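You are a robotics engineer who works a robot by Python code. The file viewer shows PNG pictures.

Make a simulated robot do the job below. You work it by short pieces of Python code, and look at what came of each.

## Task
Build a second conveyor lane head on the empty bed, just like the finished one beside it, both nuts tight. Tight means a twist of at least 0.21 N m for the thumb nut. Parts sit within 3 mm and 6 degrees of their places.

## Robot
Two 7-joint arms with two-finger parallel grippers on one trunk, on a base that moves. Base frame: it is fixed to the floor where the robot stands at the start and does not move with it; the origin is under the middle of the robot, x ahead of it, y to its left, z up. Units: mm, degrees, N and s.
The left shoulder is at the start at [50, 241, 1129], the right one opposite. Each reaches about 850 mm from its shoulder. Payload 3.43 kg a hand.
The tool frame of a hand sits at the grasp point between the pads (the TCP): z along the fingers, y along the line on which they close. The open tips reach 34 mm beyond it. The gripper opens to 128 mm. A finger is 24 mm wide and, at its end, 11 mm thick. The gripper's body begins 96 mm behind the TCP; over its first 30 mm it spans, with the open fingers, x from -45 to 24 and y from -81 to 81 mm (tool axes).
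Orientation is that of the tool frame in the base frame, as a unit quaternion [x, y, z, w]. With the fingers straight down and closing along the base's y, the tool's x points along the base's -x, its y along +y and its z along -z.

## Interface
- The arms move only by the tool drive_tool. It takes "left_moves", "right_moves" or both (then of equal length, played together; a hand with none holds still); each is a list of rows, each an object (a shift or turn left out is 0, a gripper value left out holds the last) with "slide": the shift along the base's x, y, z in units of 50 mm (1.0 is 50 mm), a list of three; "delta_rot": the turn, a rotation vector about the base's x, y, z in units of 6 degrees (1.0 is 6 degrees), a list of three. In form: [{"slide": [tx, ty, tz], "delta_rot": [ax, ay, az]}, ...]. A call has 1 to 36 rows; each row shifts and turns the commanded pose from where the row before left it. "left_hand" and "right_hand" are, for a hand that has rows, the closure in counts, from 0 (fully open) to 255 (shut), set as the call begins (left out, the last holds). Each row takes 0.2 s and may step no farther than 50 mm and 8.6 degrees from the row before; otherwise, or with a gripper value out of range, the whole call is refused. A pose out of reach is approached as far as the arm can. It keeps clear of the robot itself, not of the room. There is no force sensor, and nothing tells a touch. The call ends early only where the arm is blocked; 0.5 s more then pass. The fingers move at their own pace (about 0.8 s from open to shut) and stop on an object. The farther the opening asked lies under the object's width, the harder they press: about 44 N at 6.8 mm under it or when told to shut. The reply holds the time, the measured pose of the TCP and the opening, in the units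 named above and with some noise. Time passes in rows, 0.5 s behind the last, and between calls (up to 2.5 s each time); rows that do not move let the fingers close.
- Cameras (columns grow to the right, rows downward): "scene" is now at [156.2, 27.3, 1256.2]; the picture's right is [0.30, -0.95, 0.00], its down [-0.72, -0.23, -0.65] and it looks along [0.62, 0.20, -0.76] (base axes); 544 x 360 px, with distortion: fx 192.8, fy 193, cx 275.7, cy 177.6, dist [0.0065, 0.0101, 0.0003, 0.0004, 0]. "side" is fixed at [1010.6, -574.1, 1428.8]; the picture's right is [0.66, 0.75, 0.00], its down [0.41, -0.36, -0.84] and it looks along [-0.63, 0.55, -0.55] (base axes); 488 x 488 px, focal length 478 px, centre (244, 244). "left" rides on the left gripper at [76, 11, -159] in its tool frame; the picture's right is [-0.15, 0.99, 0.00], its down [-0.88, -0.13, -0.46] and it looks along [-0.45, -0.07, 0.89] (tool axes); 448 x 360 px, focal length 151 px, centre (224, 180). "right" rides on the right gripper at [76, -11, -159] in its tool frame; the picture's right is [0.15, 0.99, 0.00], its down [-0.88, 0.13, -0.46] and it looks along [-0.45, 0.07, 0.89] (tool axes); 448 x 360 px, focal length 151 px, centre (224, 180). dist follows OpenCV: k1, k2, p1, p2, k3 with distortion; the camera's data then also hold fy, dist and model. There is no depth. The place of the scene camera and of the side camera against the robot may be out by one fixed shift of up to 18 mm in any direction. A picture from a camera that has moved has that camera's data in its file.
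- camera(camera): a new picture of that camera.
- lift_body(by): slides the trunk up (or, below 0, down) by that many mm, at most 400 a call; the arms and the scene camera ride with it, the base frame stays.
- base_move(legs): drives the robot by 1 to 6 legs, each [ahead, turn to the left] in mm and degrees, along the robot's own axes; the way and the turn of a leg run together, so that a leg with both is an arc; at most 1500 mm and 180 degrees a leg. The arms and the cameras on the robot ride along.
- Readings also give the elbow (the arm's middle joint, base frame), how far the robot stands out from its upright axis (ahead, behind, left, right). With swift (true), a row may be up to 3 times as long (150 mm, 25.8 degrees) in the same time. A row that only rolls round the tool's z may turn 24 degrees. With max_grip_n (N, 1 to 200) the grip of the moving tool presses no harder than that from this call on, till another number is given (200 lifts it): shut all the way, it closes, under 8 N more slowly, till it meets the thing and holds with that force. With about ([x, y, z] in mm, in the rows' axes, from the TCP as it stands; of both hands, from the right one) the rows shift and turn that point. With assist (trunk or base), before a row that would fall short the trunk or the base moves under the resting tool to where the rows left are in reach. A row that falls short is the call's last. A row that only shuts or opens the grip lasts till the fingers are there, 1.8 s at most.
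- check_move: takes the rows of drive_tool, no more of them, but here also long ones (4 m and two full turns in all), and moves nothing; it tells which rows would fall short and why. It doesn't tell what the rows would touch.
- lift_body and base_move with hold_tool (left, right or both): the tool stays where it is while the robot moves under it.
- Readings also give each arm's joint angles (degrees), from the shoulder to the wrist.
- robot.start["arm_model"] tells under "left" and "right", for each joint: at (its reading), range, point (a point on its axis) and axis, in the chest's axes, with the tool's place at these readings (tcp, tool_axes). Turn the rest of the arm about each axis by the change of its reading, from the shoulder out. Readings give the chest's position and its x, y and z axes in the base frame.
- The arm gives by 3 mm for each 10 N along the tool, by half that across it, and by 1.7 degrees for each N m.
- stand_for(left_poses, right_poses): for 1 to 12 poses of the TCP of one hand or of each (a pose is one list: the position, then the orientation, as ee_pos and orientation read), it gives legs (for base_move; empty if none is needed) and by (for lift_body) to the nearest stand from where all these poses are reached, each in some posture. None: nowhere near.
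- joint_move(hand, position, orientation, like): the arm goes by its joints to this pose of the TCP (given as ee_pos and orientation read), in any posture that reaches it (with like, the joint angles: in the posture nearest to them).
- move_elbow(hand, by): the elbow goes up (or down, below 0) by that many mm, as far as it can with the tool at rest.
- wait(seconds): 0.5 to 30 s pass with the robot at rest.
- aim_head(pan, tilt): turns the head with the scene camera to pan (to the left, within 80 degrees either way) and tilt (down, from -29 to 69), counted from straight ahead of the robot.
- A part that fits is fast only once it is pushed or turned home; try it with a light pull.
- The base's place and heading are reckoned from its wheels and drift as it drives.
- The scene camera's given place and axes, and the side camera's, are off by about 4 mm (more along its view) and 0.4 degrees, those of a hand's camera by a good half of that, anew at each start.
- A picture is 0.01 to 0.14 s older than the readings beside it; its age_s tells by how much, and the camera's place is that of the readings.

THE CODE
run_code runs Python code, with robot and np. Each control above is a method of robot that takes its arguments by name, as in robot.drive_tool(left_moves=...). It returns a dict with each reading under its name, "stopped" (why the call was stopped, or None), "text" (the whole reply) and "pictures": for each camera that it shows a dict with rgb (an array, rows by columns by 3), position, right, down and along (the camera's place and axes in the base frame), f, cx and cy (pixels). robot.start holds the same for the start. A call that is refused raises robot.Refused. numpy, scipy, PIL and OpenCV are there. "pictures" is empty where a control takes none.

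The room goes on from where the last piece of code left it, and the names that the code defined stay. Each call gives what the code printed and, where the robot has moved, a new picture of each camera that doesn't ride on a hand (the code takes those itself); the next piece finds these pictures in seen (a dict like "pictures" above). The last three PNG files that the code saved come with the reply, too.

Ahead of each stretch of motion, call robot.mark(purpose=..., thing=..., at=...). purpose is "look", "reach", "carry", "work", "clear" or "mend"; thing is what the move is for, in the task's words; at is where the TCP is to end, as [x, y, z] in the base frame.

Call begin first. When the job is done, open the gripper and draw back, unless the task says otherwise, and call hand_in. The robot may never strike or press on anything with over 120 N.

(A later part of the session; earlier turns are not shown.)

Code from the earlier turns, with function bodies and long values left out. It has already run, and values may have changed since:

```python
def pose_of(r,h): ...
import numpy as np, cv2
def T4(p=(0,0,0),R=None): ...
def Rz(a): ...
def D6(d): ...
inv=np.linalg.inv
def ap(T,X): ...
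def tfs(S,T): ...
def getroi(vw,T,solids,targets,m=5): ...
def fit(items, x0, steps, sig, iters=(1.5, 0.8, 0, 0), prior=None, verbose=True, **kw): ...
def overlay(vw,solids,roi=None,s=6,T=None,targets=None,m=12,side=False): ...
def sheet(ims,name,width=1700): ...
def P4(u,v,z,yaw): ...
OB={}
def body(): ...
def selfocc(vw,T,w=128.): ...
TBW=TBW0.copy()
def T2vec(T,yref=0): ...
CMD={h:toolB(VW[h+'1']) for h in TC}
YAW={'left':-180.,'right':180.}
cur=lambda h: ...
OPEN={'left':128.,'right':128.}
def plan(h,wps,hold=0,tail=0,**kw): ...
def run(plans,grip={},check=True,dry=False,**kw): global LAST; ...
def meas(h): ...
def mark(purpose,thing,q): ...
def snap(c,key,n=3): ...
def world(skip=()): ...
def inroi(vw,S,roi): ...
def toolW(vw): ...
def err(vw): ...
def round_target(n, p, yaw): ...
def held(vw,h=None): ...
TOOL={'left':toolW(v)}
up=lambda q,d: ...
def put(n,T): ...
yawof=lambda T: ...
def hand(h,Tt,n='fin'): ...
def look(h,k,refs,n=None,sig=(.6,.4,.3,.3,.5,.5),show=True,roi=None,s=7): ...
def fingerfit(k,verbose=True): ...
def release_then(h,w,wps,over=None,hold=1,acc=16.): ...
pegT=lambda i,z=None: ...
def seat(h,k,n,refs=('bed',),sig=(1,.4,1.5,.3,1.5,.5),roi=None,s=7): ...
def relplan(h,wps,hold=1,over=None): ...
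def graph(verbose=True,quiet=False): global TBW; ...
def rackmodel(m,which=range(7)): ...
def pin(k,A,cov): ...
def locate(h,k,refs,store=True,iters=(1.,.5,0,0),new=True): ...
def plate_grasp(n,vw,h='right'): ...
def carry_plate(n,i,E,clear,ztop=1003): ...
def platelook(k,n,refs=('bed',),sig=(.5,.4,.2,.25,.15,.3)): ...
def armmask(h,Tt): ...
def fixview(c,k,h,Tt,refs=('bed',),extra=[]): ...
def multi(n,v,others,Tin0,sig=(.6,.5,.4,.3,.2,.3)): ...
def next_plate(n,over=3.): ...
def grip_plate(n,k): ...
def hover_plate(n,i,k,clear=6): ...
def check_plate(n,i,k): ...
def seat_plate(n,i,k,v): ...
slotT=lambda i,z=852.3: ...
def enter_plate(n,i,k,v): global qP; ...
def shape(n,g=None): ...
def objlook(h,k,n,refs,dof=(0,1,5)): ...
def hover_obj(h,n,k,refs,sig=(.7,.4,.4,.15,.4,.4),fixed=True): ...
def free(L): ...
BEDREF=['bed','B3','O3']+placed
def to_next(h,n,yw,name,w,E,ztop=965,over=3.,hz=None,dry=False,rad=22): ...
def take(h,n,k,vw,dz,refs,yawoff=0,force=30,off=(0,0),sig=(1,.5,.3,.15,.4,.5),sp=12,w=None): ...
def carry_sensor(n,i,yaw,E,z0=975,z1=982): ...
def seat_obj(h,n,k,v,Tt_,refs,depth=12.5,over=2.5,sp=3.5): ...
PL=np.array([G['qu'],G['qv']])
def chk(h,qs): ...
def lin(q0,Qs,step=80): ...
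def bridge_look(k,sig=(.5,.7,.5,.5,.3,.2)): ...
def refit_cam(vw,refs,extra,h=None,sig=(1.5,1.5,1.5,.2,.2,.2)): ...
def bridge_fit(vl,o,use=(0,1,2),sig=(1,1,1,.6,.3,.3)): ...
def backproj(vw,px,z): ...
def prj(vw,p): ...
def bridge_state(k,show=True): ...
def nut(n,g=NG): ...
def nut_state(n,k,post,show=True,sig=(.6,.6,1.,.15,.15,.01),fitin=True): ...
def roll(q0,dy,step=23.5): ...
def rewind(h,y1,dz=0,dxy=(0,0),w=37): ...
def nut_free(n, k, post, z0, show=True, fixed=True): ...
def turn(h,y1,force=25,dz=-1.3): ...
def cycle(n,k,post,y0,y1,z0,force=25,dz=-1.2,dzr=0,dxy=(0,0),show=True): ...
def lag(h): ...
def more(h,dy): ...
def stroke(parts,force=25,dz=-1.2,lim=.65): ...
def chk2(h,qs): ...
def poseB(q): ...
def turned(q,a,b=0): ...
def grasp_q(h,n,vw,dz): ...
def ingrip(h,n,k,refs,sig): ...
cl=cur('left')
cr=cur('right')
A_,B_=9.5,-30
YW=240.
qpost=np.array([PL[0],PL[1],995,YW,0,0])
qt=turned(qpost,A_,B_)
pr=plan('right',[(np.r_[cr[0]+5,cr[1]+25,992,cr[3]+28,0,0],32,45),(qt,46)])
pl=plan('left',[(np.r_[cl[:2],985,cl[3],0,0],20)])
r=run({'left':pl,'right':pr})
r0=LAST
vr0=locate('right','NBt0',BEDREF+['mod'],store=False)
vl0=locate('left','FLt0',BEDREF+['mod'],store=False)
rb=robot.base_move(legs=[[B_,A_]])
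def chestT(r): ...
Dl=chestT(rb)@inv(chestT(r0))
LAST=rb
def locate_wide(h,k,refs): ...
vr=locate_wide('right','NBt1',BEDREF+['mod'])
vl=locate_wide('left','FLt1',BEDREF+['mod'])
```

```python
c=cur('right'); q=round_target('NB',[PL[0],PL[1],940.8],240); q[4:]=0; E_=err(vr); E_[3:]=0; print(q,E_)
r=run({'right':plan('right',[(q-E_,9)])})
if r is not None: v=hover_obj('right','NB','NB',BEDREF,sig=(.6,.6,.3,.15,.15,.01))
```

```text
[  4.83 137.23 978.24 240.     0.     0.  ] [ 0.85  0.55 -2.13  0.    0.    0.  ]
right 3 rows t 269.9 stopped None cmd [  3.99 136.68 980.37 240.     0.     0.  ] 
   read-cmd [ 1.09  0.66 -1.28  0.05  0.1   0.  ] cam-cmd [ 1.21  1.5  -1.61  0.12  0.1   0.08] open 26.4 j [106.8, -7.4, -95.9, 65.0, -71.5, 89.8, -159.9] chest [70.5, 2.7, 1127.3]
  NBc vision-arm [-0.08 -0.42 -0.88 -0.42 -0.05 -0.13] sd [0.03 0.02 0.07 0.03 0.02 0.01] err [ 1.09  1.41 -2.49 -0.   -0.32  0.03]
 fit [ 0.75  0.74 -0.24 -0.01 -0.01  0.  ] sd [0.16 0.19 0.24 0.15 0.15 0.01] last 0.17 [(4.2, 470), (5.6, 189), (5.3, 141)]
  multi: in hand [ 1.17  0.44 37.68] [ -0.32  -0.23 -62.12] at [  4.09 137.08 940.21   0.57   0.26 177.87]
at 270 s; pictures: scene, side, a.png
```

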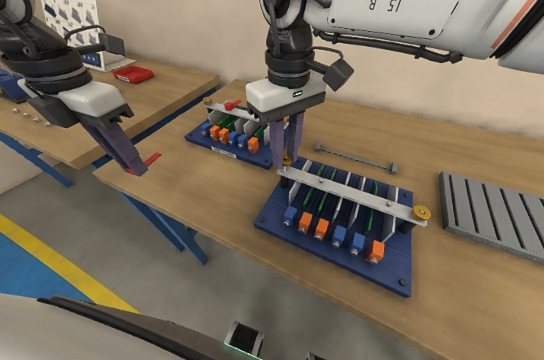

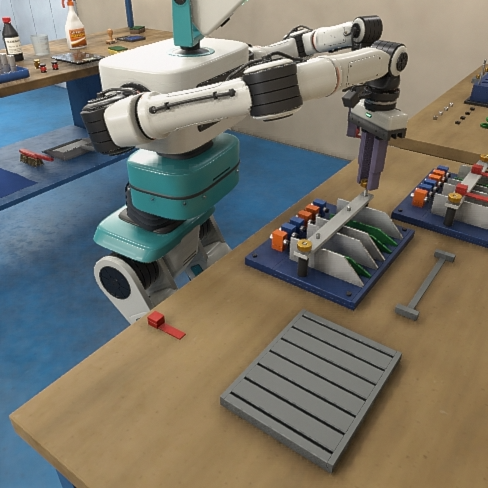

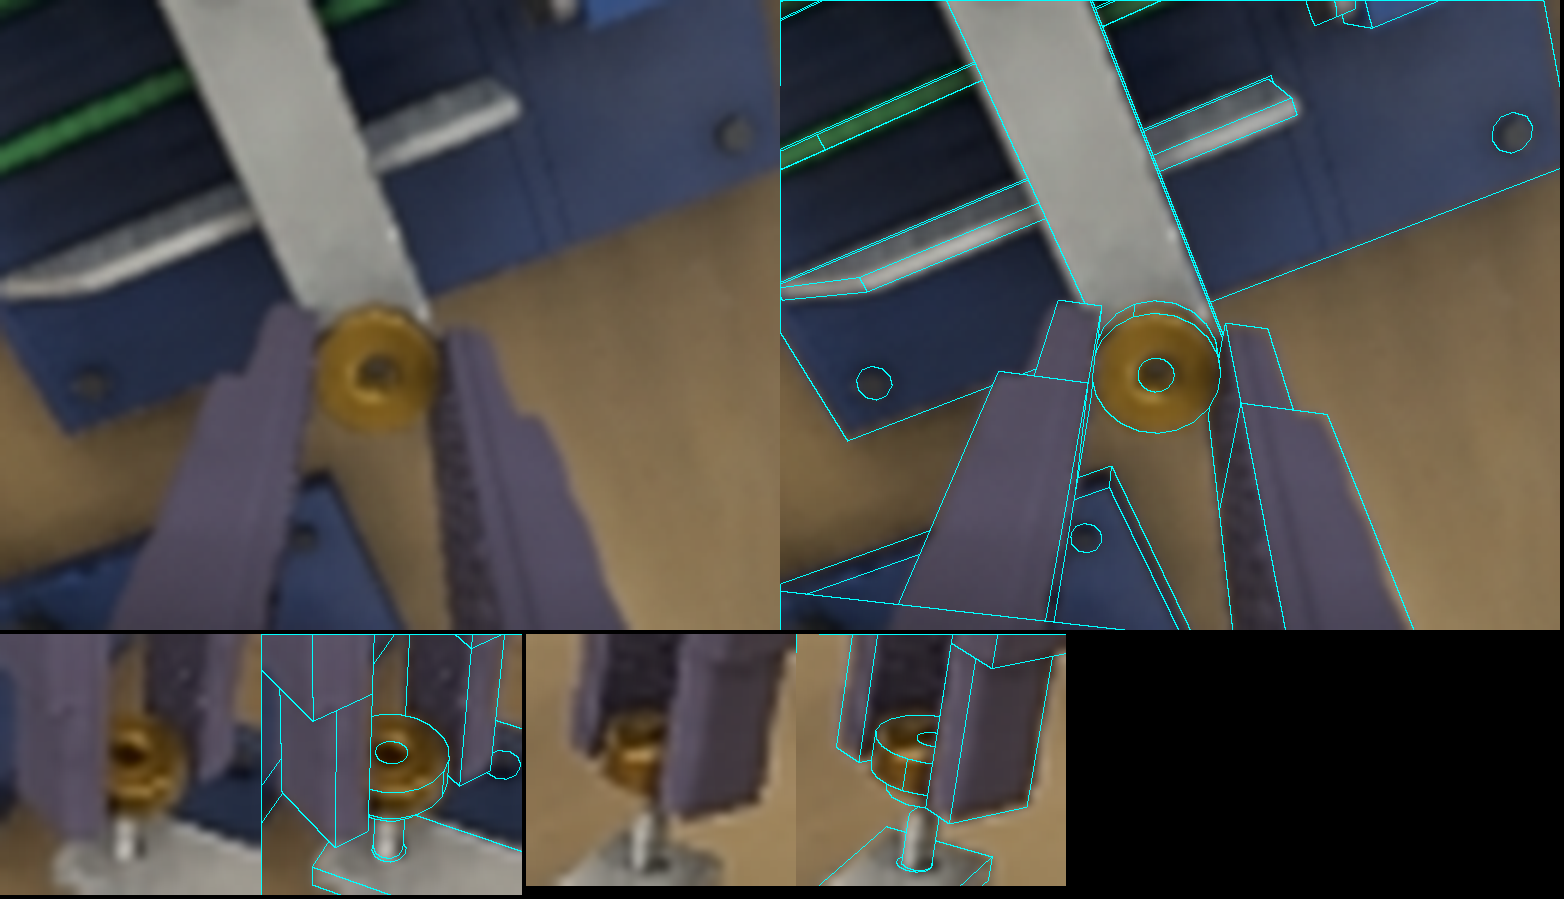

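```python
c=cur('right'); d=np.array([.65,0,0,0,0,0]); z0=(toolW(v)@OB['NB']['Tin'])[2,3]
r=run({'right':plan('right',[(up(c+d,-1.5),3,1),(up(c+d,931.5-z0),3)])})
v,Tn=nut_state('NB','NBe',PL,show=False)
if Tn[2,3]<933:
    c=cur('right'); d=np.r_[np.clip(PL-Tn[:2,3],-.6,.6)*.7,923.0-Tn[2,3],0,0,0]; print(d)
    r=run({'right':plan('right',[(c+d,3)])})
    v,Tn=nut_state('NB','NBf',PL)
```

```text
right 4 rows t 271.1 stopped None cmd [  4.64 136.68 971.66 240.    -0.    -0.  ] 
   read-cmd [ 1.43  0.53 -0.37  0.05  0.1   0.  ] cam-cmd [ 1.93 -0.03 -2.18  0.12  0.03  0.06] open 26.4 j [106.0, -7.1, -96.4, 65.7, -72.1, 88.9, -159.7] chest [70.5, 2.9, 1127.3]
  NBe vision-arm [-0.29  0.58 -0.36 -0.31  0.27 -0.13] sd [0.03 0.02 0.07 0.02 0.02 0.01] err [ 1.85  0.8  -2.53 -0.01 -0.29  0.33]
  no-slip [  5.3  136.5  931.46] seen [  5.08 136.38 930.79] in hand [ 1.38  0.57 38.35] tool [  6.49 137.48 969.13 239.99  -0.29   0.33]
[-0.3   0.38 -8.46  0.    0.    0.  ]
right 4 rows t 272.0 stopped None cmd [  4.33 137.06 963.2  240.    -0.    -0.  ] 
   read-cmd [1.07 0.39 0.69 0.05 0.21 0.05] cam-cmd [1.24 0.16 0.24 0.03 0.17 0.11] open 26.4 j [105.4, -7.2, -96.7, 65.9, -72.6, 88.3, -159.6] chest [70.4, 2.8, 1127.4]
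  NBf vision-arm [-0.33  0.4  -0.87 -0.36 -0.56  0.06] sd [0.03 0.02 0.06 0.02 0.02 0.01] err [ 0.47  0.83 -0.63  0.09 -0.18 -0.45]
  no-slip [  4.14 136.98 924.88] seen [  4.22 137.06 924.46] in hand [ 1.06  0.41 38.1 ] tool [  4.81 137.9  962.57 240.09  -0.18  -0.45]
at 272 s; pictures: scene, side, a.png
```

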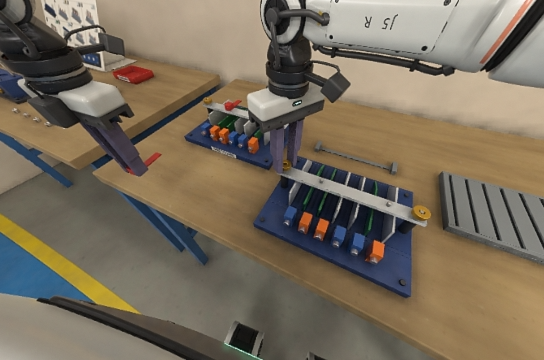

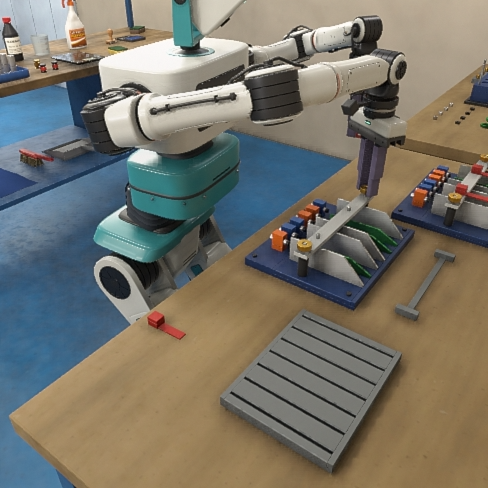

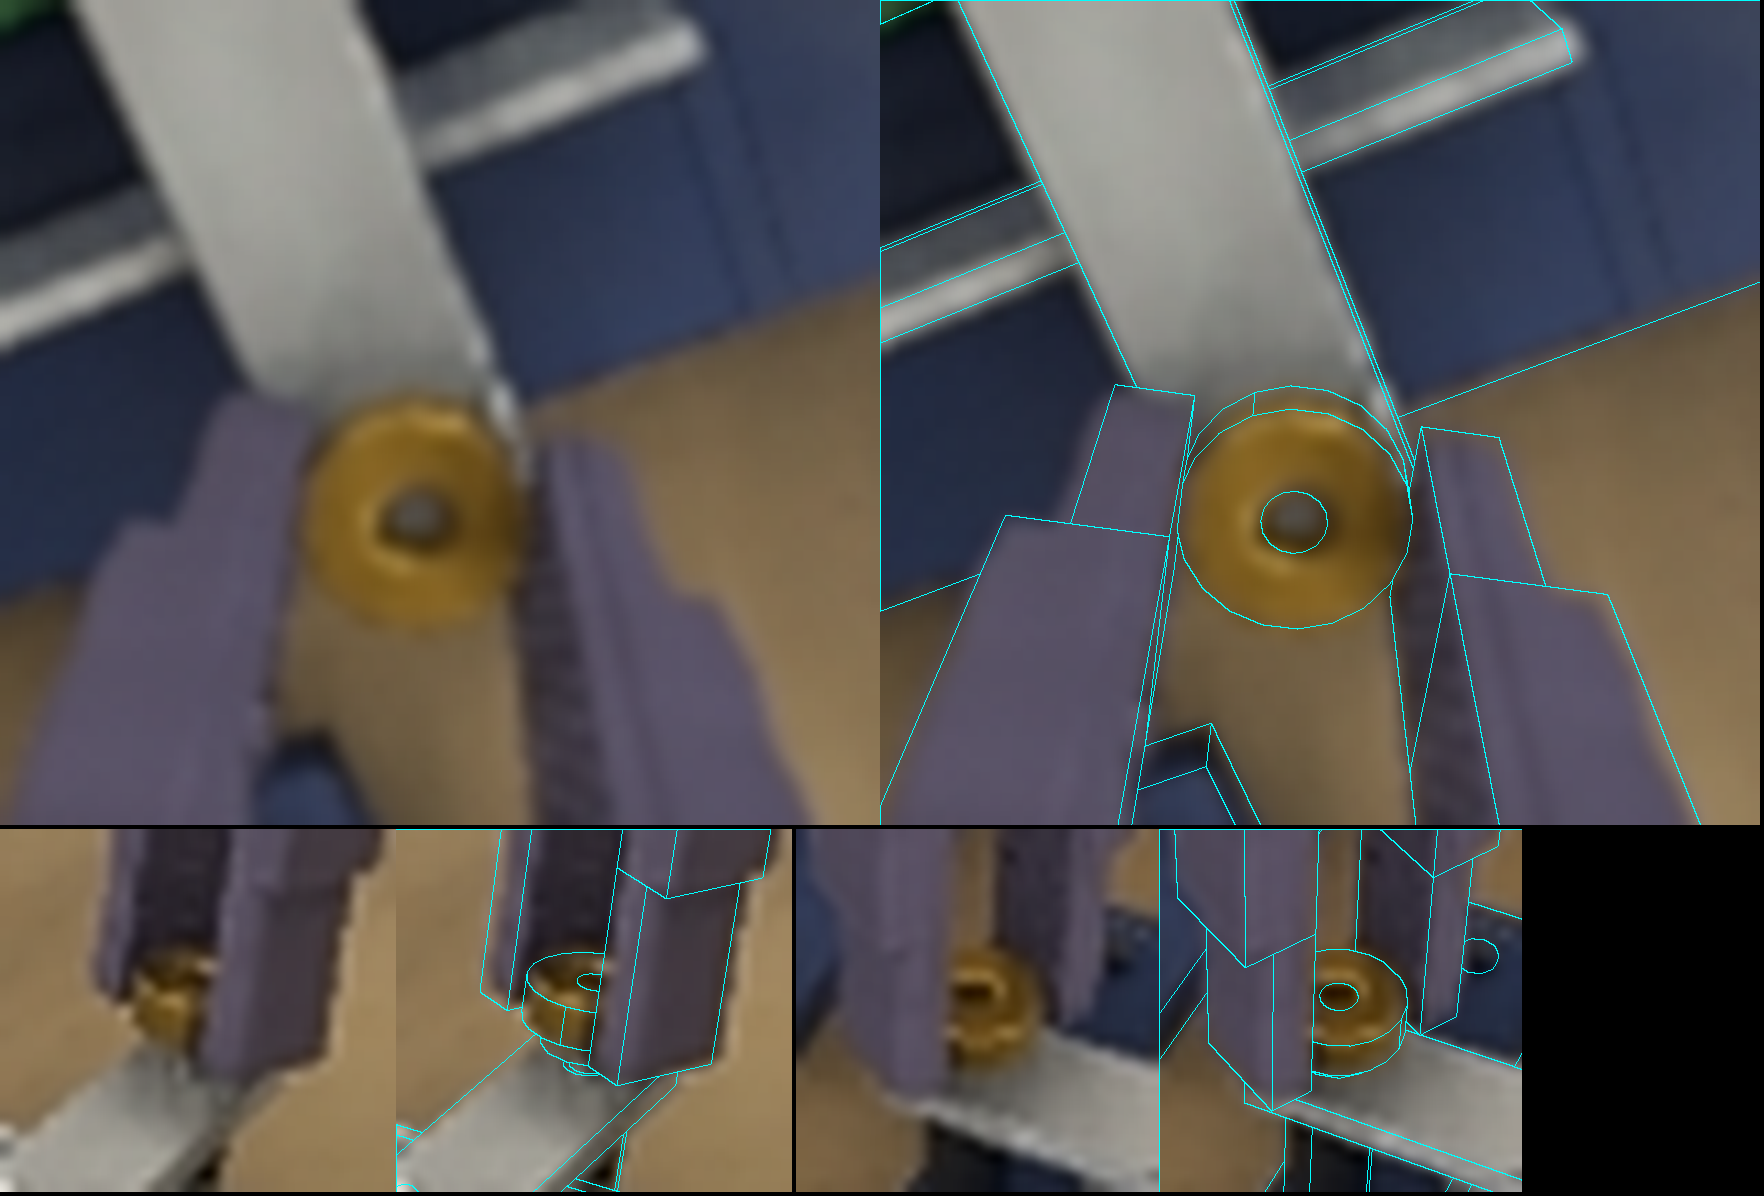

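```python
c=cur('right'); mark('work','thumb nut',c)
c1=c+np.array([0,-.4,-.9,-8,0,0]); n=14; wt=np.ones(n); wt[-1]=.5
qs=[c1]+[c1+np.array([0,0,0,x,0,0]) for x in np.cumsum(wt)/wt.sum()*(-86-c1[3])]
r=run({'right':qs})
if r is not None: print('lag',lag('right')); v,Tn=nut_state('NB','NBg',PL)
```

```text
right 15 rows t 275.4 stopped None cmd [  4.33 136.66 962.3  -86.    -0.    -0.  ] 
   read-cmd [-0.39  2.05  0.89  0.38  0.04  0.14] cam-cmd [0.72 0.66 0.55 0.42 0.13 0.12] open 26.2 j [123.2, -13.7, -123.6, 65.9, -40.8, 72.2, 155.4] chest [70.1, 3.3, 1127.3]
lag 0.3992872193182393
  NBg vision-arm [-0.61  0.43 -2.02 -0.33 -0.28  0.25] sd [0.02 0.02 0.06 0.02 0.02 0.01] err [-0.11  1.35 -1.48  0.67 -0.2  -0.16]
  no-slip [  3.98 136.68 923.15] seen [  3.67 136.88 924.22] in hand [ 0.96  0.73 36.61] tool [  4.22 138.02 960.82 -85.33  -0.2   -0.16]
at 275 s; pictures: scene, side, a.png
```

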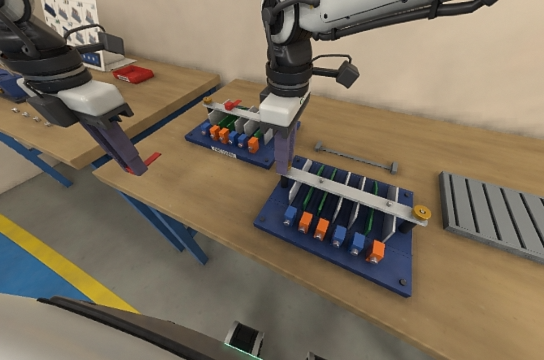

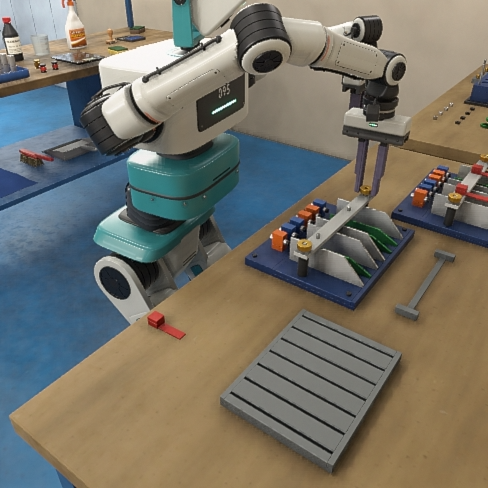

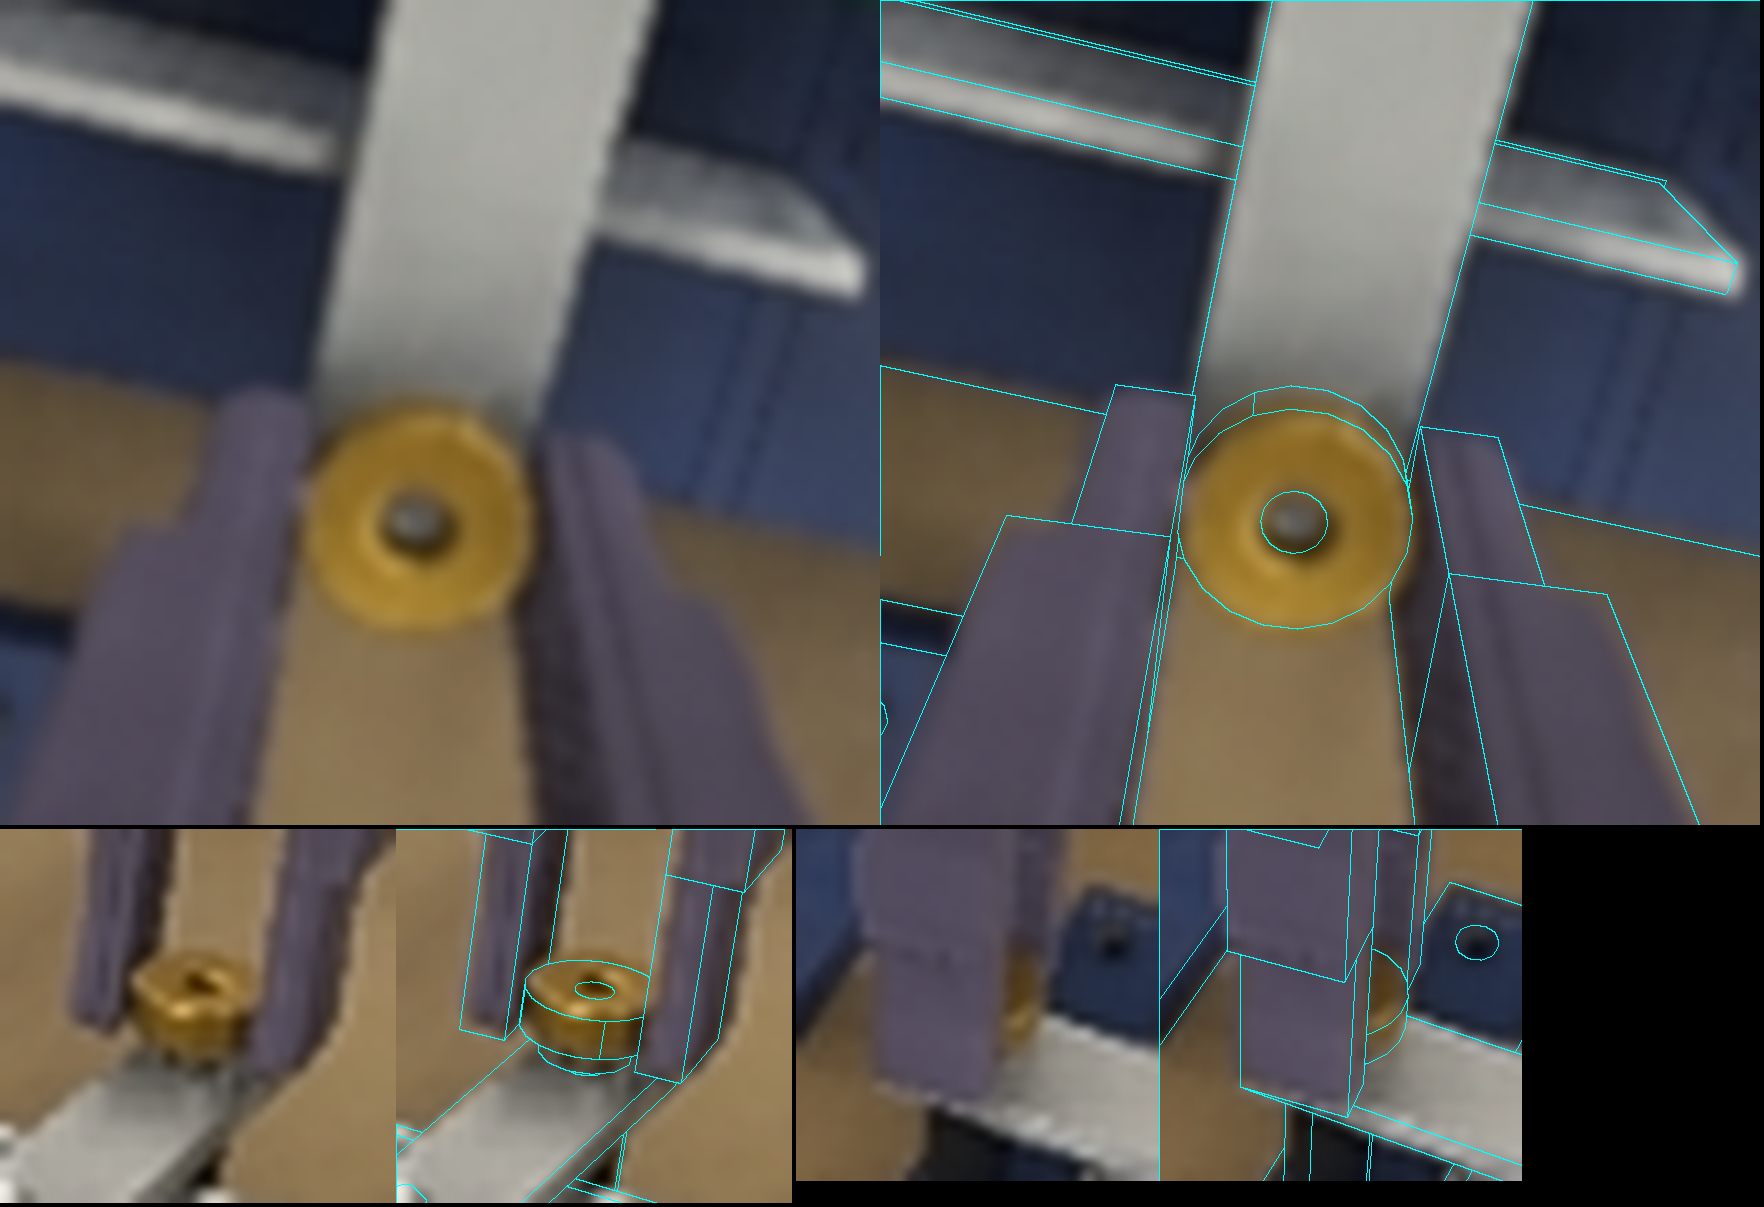

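```python
def nut_free2(n,k,post,z0,show=True):
    h='right'; v=locate(h,k,BEDREF,store=False); Tt=toolW(v); loc=shape(n); T0=P4(post[0],post[1],z0,0)
    vs=[v,snap('side',k+'d',5),fixview('scene',k+'s',h,Tt,refs=('bed','BR','NA'),extra=tfs(loc,T0))]; zs=[]
    for sel in ([0],[1],[2],[0,1,2]):
        items=[]
        for i in sel:
            vw=vs[i]; roi=getroi(vw,vw.T,tfs(loc,T0),(n+'_',),10); base=inroi(vw,world(skip=(n,))+hand(h,Tt,'xf'),roi)
            def build(x,vw=vw,base=base): return vw.T,tfs(loc,P4(post[0]+x[1],post[1]+x[2],z0+x[0],0))+base
            items.append((vw,build,(n+'_',)))
        x,cov=fit(items,np.zeros(3),[.4,.35,.35],[3,.3,.3],iters=(.4,0,0),S=5,verbose=False); zs.append(round(z0+x[0],2))
    T=P4(post[0]+x[1],post[1]+x[2],z0+x[0],0)
    print('  nut z by hand/side/scene/all',zs,T[:2,3],'in tool',ap(inv(Tt),T[:3,3]),'tool',T2vec(Tt,YAW[h]))
    if show:
        S=world(skip=(n,))+tfs(loc,T)+hand(h,Tt); sheet([overlay(v,S,roi=(185,120,265,195),s=11,side=True)]+[overlay(x_,S,targets=(n+'_',),s=13,side=True,m=10) for x_ in vs[1:]],'a.png',1900)
    return v,T
r=rewind('right',242,dz=1.8,dxy=(-.3,-.6))
v,Tn=nut_free2('NB','NBh',PL,924.5)
```

```text
right 17 rows t 279.8 stopped None cmd [  4.03 136.06 964.1  242.    -0.    -0.  ] 
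   read-cmd [-1.56  1.14 -1.01  0.34  0.27  0.2 ] cam-cmd [ 0.38  1.48 -1.44  0.29  0.16  0.26] open 37.4 j [101.5, -6.5, -91.6, 66.7, -78.2, 91.5, -160.5] chest [69.8, 2.8, 1129.3]
  NBh vision-arm [-0.44 -1.05 -0.6  -0.1  -0.26  0.03] sd [0.03 0.02 0.06 0.02 0.02 0.01] err [-0.27  0.5  -2.04  0.32  0.06  0.  ]
  nut z by hand/side/scene/all [np.float64(924.0), np.float64(923.68), np.float64(923.35), np.float64(923.7)] [  4.4 137.3] in tool [-0.91 -0.24 38.36] tool [  3.77 136.57 962.06 242.32   0.06   0.  ]
at 280 s; pictures: scene, side, a.png
```

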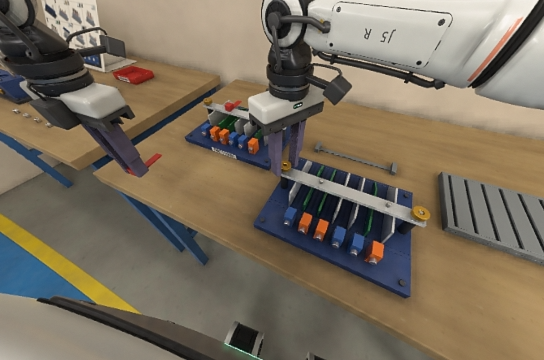

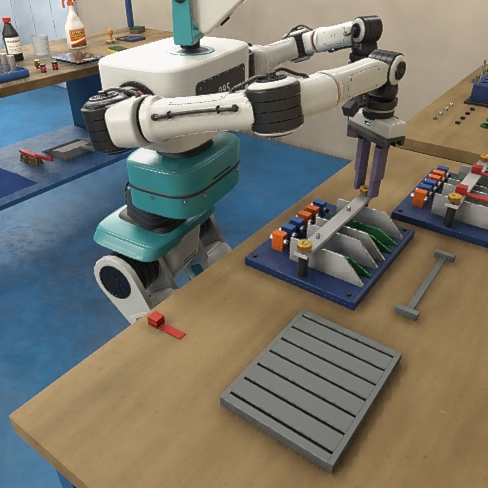

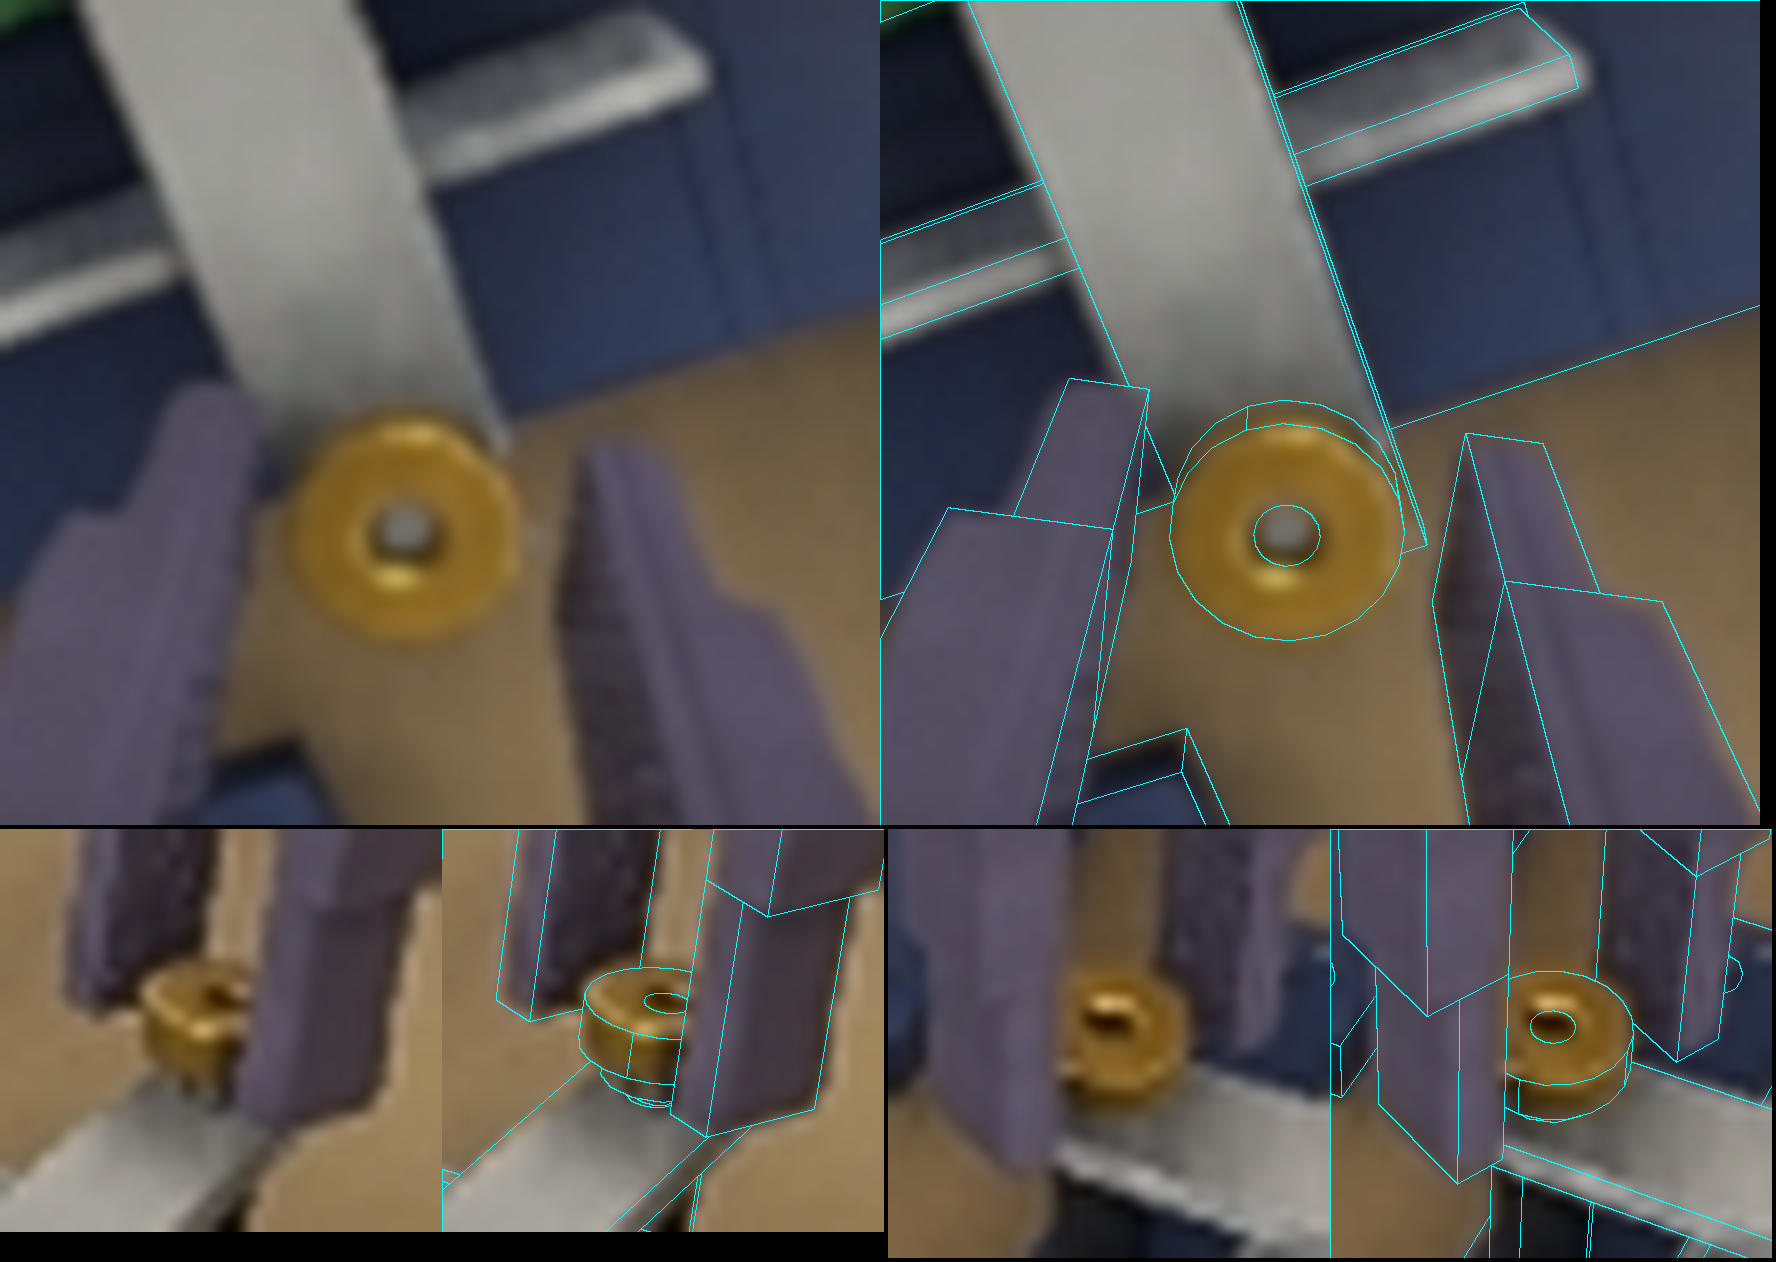

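```python
def centre(v,T,gain=.8):
    Tt=toolW(v); p=ap(inv(Tt),T[:3,3]); d=Tt[:3,:3]@np.array([p[0],p[1]-.5,0]); return np.clip(d[:2]*gain,-1.2,1.2)
def turn(h,y1,force=25,dz=-1.3,dxy=(0,0)):
    c=cur(h); s=np.sign(y1-c[3]); c1=c+np.array([dxy[0],dxy[1],dz,8*s,0,0]); n=int(np.ceil(abs(y1-c1[3])/23.7+.5)); wt=np.ones(n); wt[-1]=.5
    qs=[c,c1]+[c1+np.array([0,0,0,x,0,0]) for x in np.cumsum(wt)/wt.sum()*(y1-c1[3])]
    return run({h:qs},grip={h:0},max_grip_n=force)
r=turn('right',-88,dxy=centre(v,Tn,.6)); print('lag',lag('right'))
r=rewind('right',242,dz=0)
v,Tn=nut_free2('NB','NBi',PL,922.6,show=False)
if Tn[2,3]<923.3:
    r=turn('right',-88,dxy=centre(v,Tn,.6)); print('lag',lag('right'))
    v,Tn=nut_free2('NB','NBj',PL,921.4)
```

```text
right 17 rows t 284.2 stopped None cmd [  4.68 136.34 962.8  -88.    -0.    -0.  ] 
   read-cmd [ 1.39  0.45 -1.01  0.09  0.11  0.05] cam-cmd [-0.4  -1.37 -1.86 -0.01  0.04  0.22] open 26.6 j [122.2, -12.8, -122.2, 66.3, -43.0, 72.7, 158.7] chest [69.2, 3.1, 1127.0]
lag 0.036507408876872205
right 17 rows t 289.3 stopped None cmd [  4.68 136.34 962.8  242.    -0.    -0.  ] 
   read-cmd [ 2.55  1.51 -1.91  0.27  0.27  0.2 ] cam-cmd [ 2.2   0.65 -1.91  0.23  0.13  0.1 ] open 37.6 j [100.7, -6.7, -90.8, 66.1, -79.4, 92.1, -160.7] chest [69.4, 2.8, 1129.2]
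  NBi vision-arm [-0.17  0.07 -0.18 -0.13  0.07 -0.04] sd [0.03 0.02 0.05 0.02 0.02 0.01] err [ 2.09  0.83 -2.08  0.19 -0.01  0.18]
  nut z by hand/side/scene/all [np.float64(923.74), np.float64(922.97), np.float64(921.64), np.float64(922.74)] [  4.73 137.32] in tool [ 0.75  1.77 37.98] tool [  6.77 137.16 960.72 242.19  -0.01   0.18]
right 17 rows t 293.7 stopped None cmd [  3.8  136.29 961.5  -88.    -0.    -0.  ] 
   read-cmd [ 0.22  1.37 -1.11  0.09 -0.03  0.22] cam-cmd [ 0.96  1.03 -1.8   0.12 -0.08  0.25] open 26.6 j [121.1, -12.8, -121.2, 65.9, -44.5, 73.3, 159.2] chest [70.1, 3.9, 1127.3]
lag 0.10026996863635418
  NBj vision-arm [-0.13  0.34 -1.15 -0.24 -0.36  0.29] sd [0.02 0.02 0.06 0.02 0.02 0.01] err [ 0.55  1.56 -2.95  0.4  -0.32 -0.11]
  nut z by hand/side/scene/all [np.float64(922.05), np.float64(921.25), np.float64(920.73), np.float64(921.53)] [  4.57 137.12] in tool [ 0.53 -0.13 37.02] tool [  4.35 137.85 958.55 -87.6   -0.32  -0.11]
at 294 s; pictures: scene, side, a.png
```

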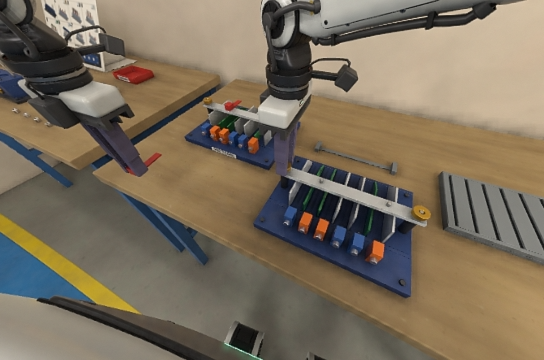

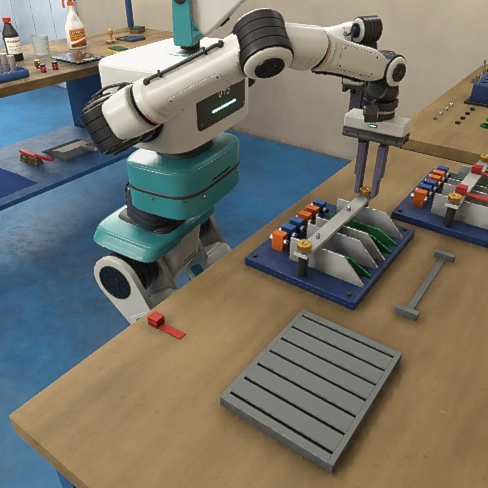

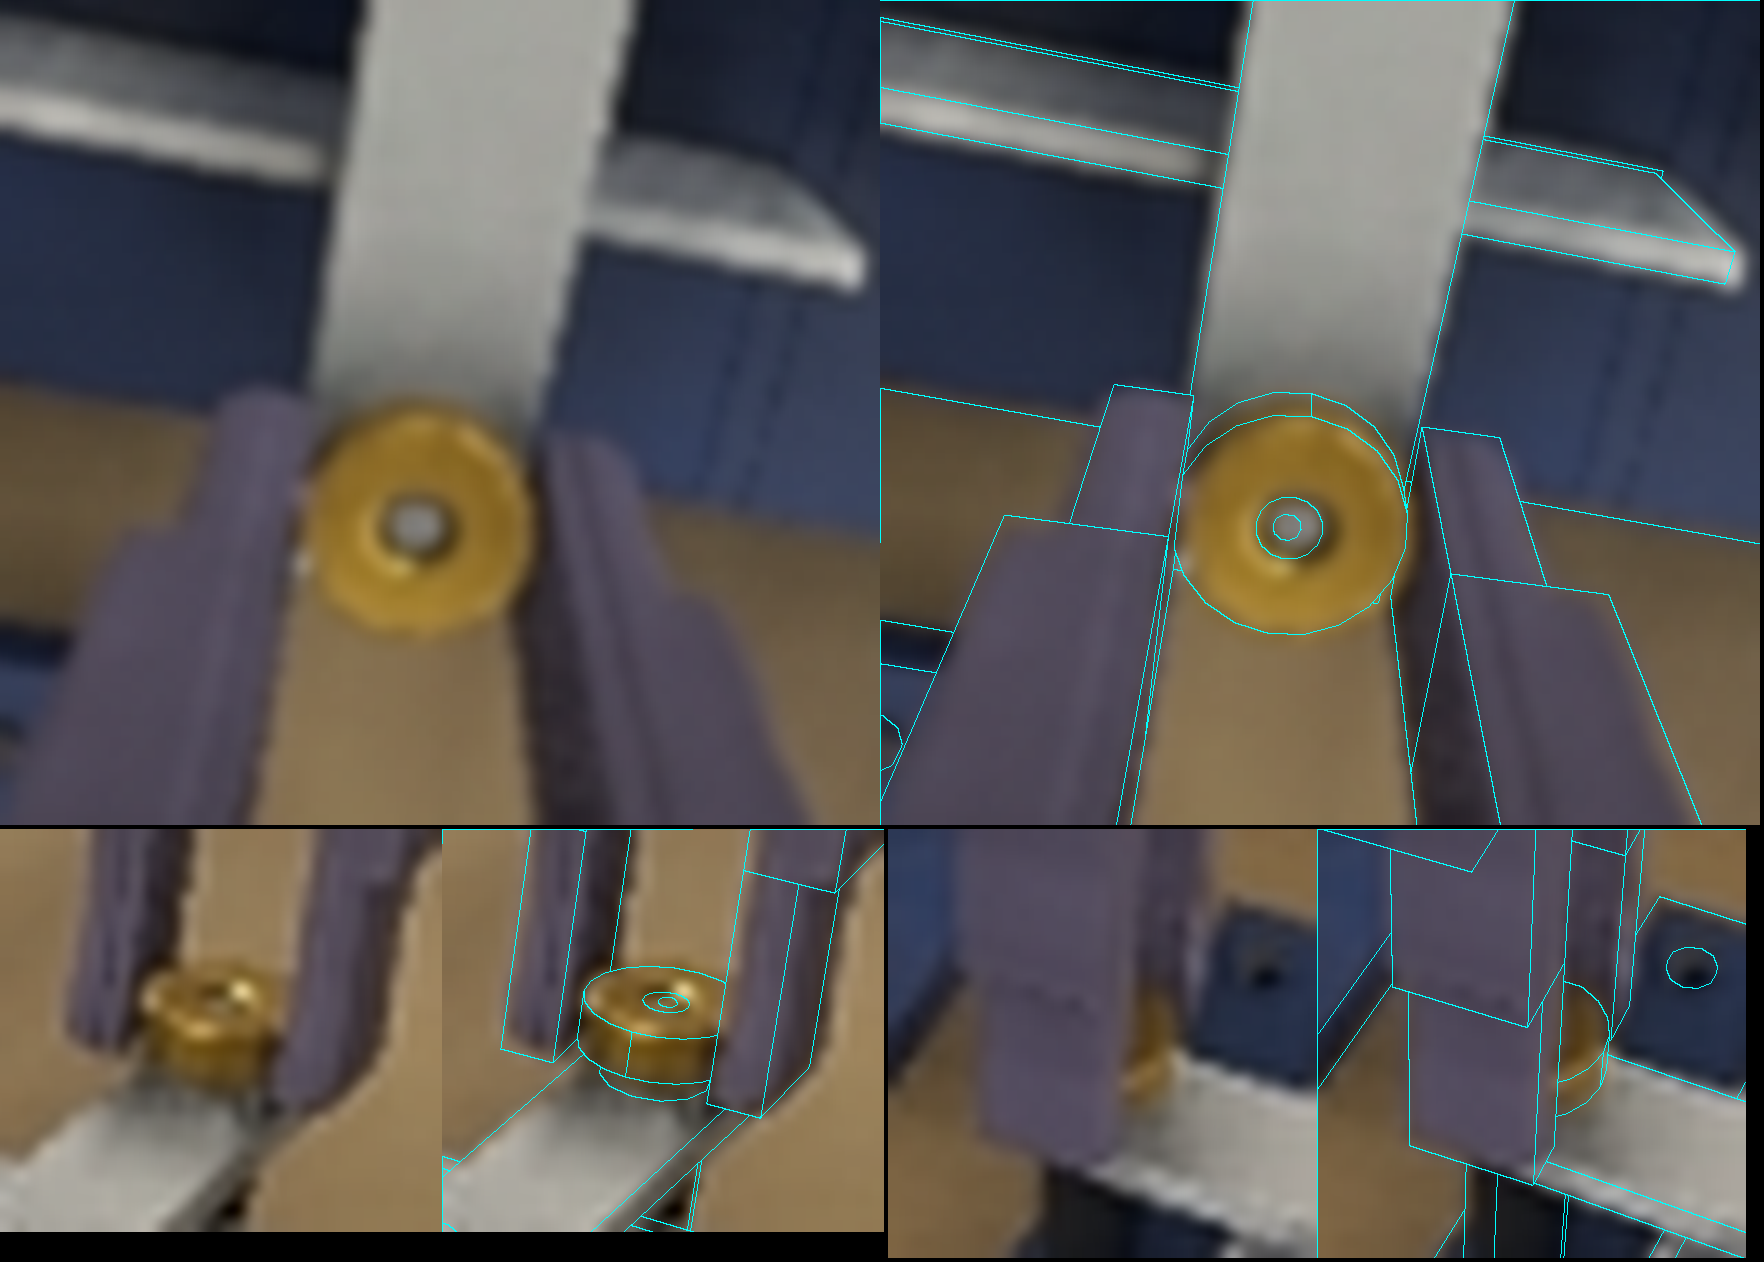

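```python
def stroke(parts,force=25,dz=-1.2,lim=.55,dxy=(0,0)):
    h='right'; r=turn(h,parts[0],force,dz,dxy); L=lag(h); print('   lag',L)
    for y in parts[1:]:
        if L>lim or r['stopped']: break
        r=more(h,y-cur(h)[3]); L=lag(h); print('   lag',L)
    return L
r=rewind('right',242,dz=.6)
v,Tn=nut_free2('NB','NBk',PL,921.4,show=False)
L=stroke([70,-88],dxy=centre(v,Tn,.6))
v,Tn=nut_free2('NB','NBl',PL,920.4)
```

```text
right 17 rows t 297.9 stopped None cmd [  3.8  136.29 962.1  242.    -0.    -0.  ] 
   read-cmd [ 1.72  1.23 -1.41  0.18  0.22  0.31] cam-cmd [ 1.42  0.18 -3.09  0.41  0.23  0.36] open 37.7 j [100.1, -6.5, -90.1, 66.5, -80.0, 92.6, -160.5] chest [69.8, 2.9, 1129.5]
  NBk vision-arm [-0.23  0.06  0.04 -0.24 -0.01 -0.11] sd [0.03 0.02 0.05 0.02 0.02 0.01] err [ 1.18  0.43 -3.06  0.29 -0.01  0.35]
  nut z by hand/side/scene/all [np.float64(920.6), np.float64(920.69), np.float64(920.54), np.float64(920.5)] [  4.67 137.57] in tool [-0.73  0.46 38.55] tool [  4.97 136.72 959.04 242.29  -0.01   0.35]
right 10 rows t 301.1 stopped None cmd [  4.02 136.67 960.9   70.    -0.    -0.  ] 
   read-cmd [ 0.84 -1.15 -1.91  0.32 -0.1   0.16] cam-cmd [ 0.33  0.44 -1.63  0.3  -0.09  0.13] open 26.4 j [108.3, -7.7, -101.7, 66.1, -67.6, 85.1, 9.1] chest [70.3, 3.4, 1127.4]
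   lag 0.31101203728039195
right 8 rows t 303.1 stopped None cmd [  4.02 136.67 960.9  -88.    -0.    -0.  ] 
   read-cmd [ 0.52 -0.26 -3.01  0.09 -0.19  0.24] cam-cmd [ 2.   -0.8  -3.13 -0.09 -0.19  0.31] open 26.4 j [121.1, -12.8, -121.1, 65.7, -44.6, 73.6, 159.4] chest [69.7, 3.0, 1125.4]
   lag -0.0002972443950568504
  NBl vision-arm [-1.25  0.72 -0.61 -0.32 -0.39  0.37] sd [0.02 0.02 0.06 0.02 0.02 0.01] err [ 0.44  0.18 -3.75  0.28 -0.51 -0.09]
  nut z by hand/side/scene/all [np.float64(920.7), np.float64(920.37), np.float64(919.87), np.float64(920.51)] [  4.71 137.15] in tool [-0.63 -0.22 36.63] tool [  4.46 136.84 957.15 -87.72  -0.51  -0.09]
at 303 s; pictures: scene, side, a.png
```

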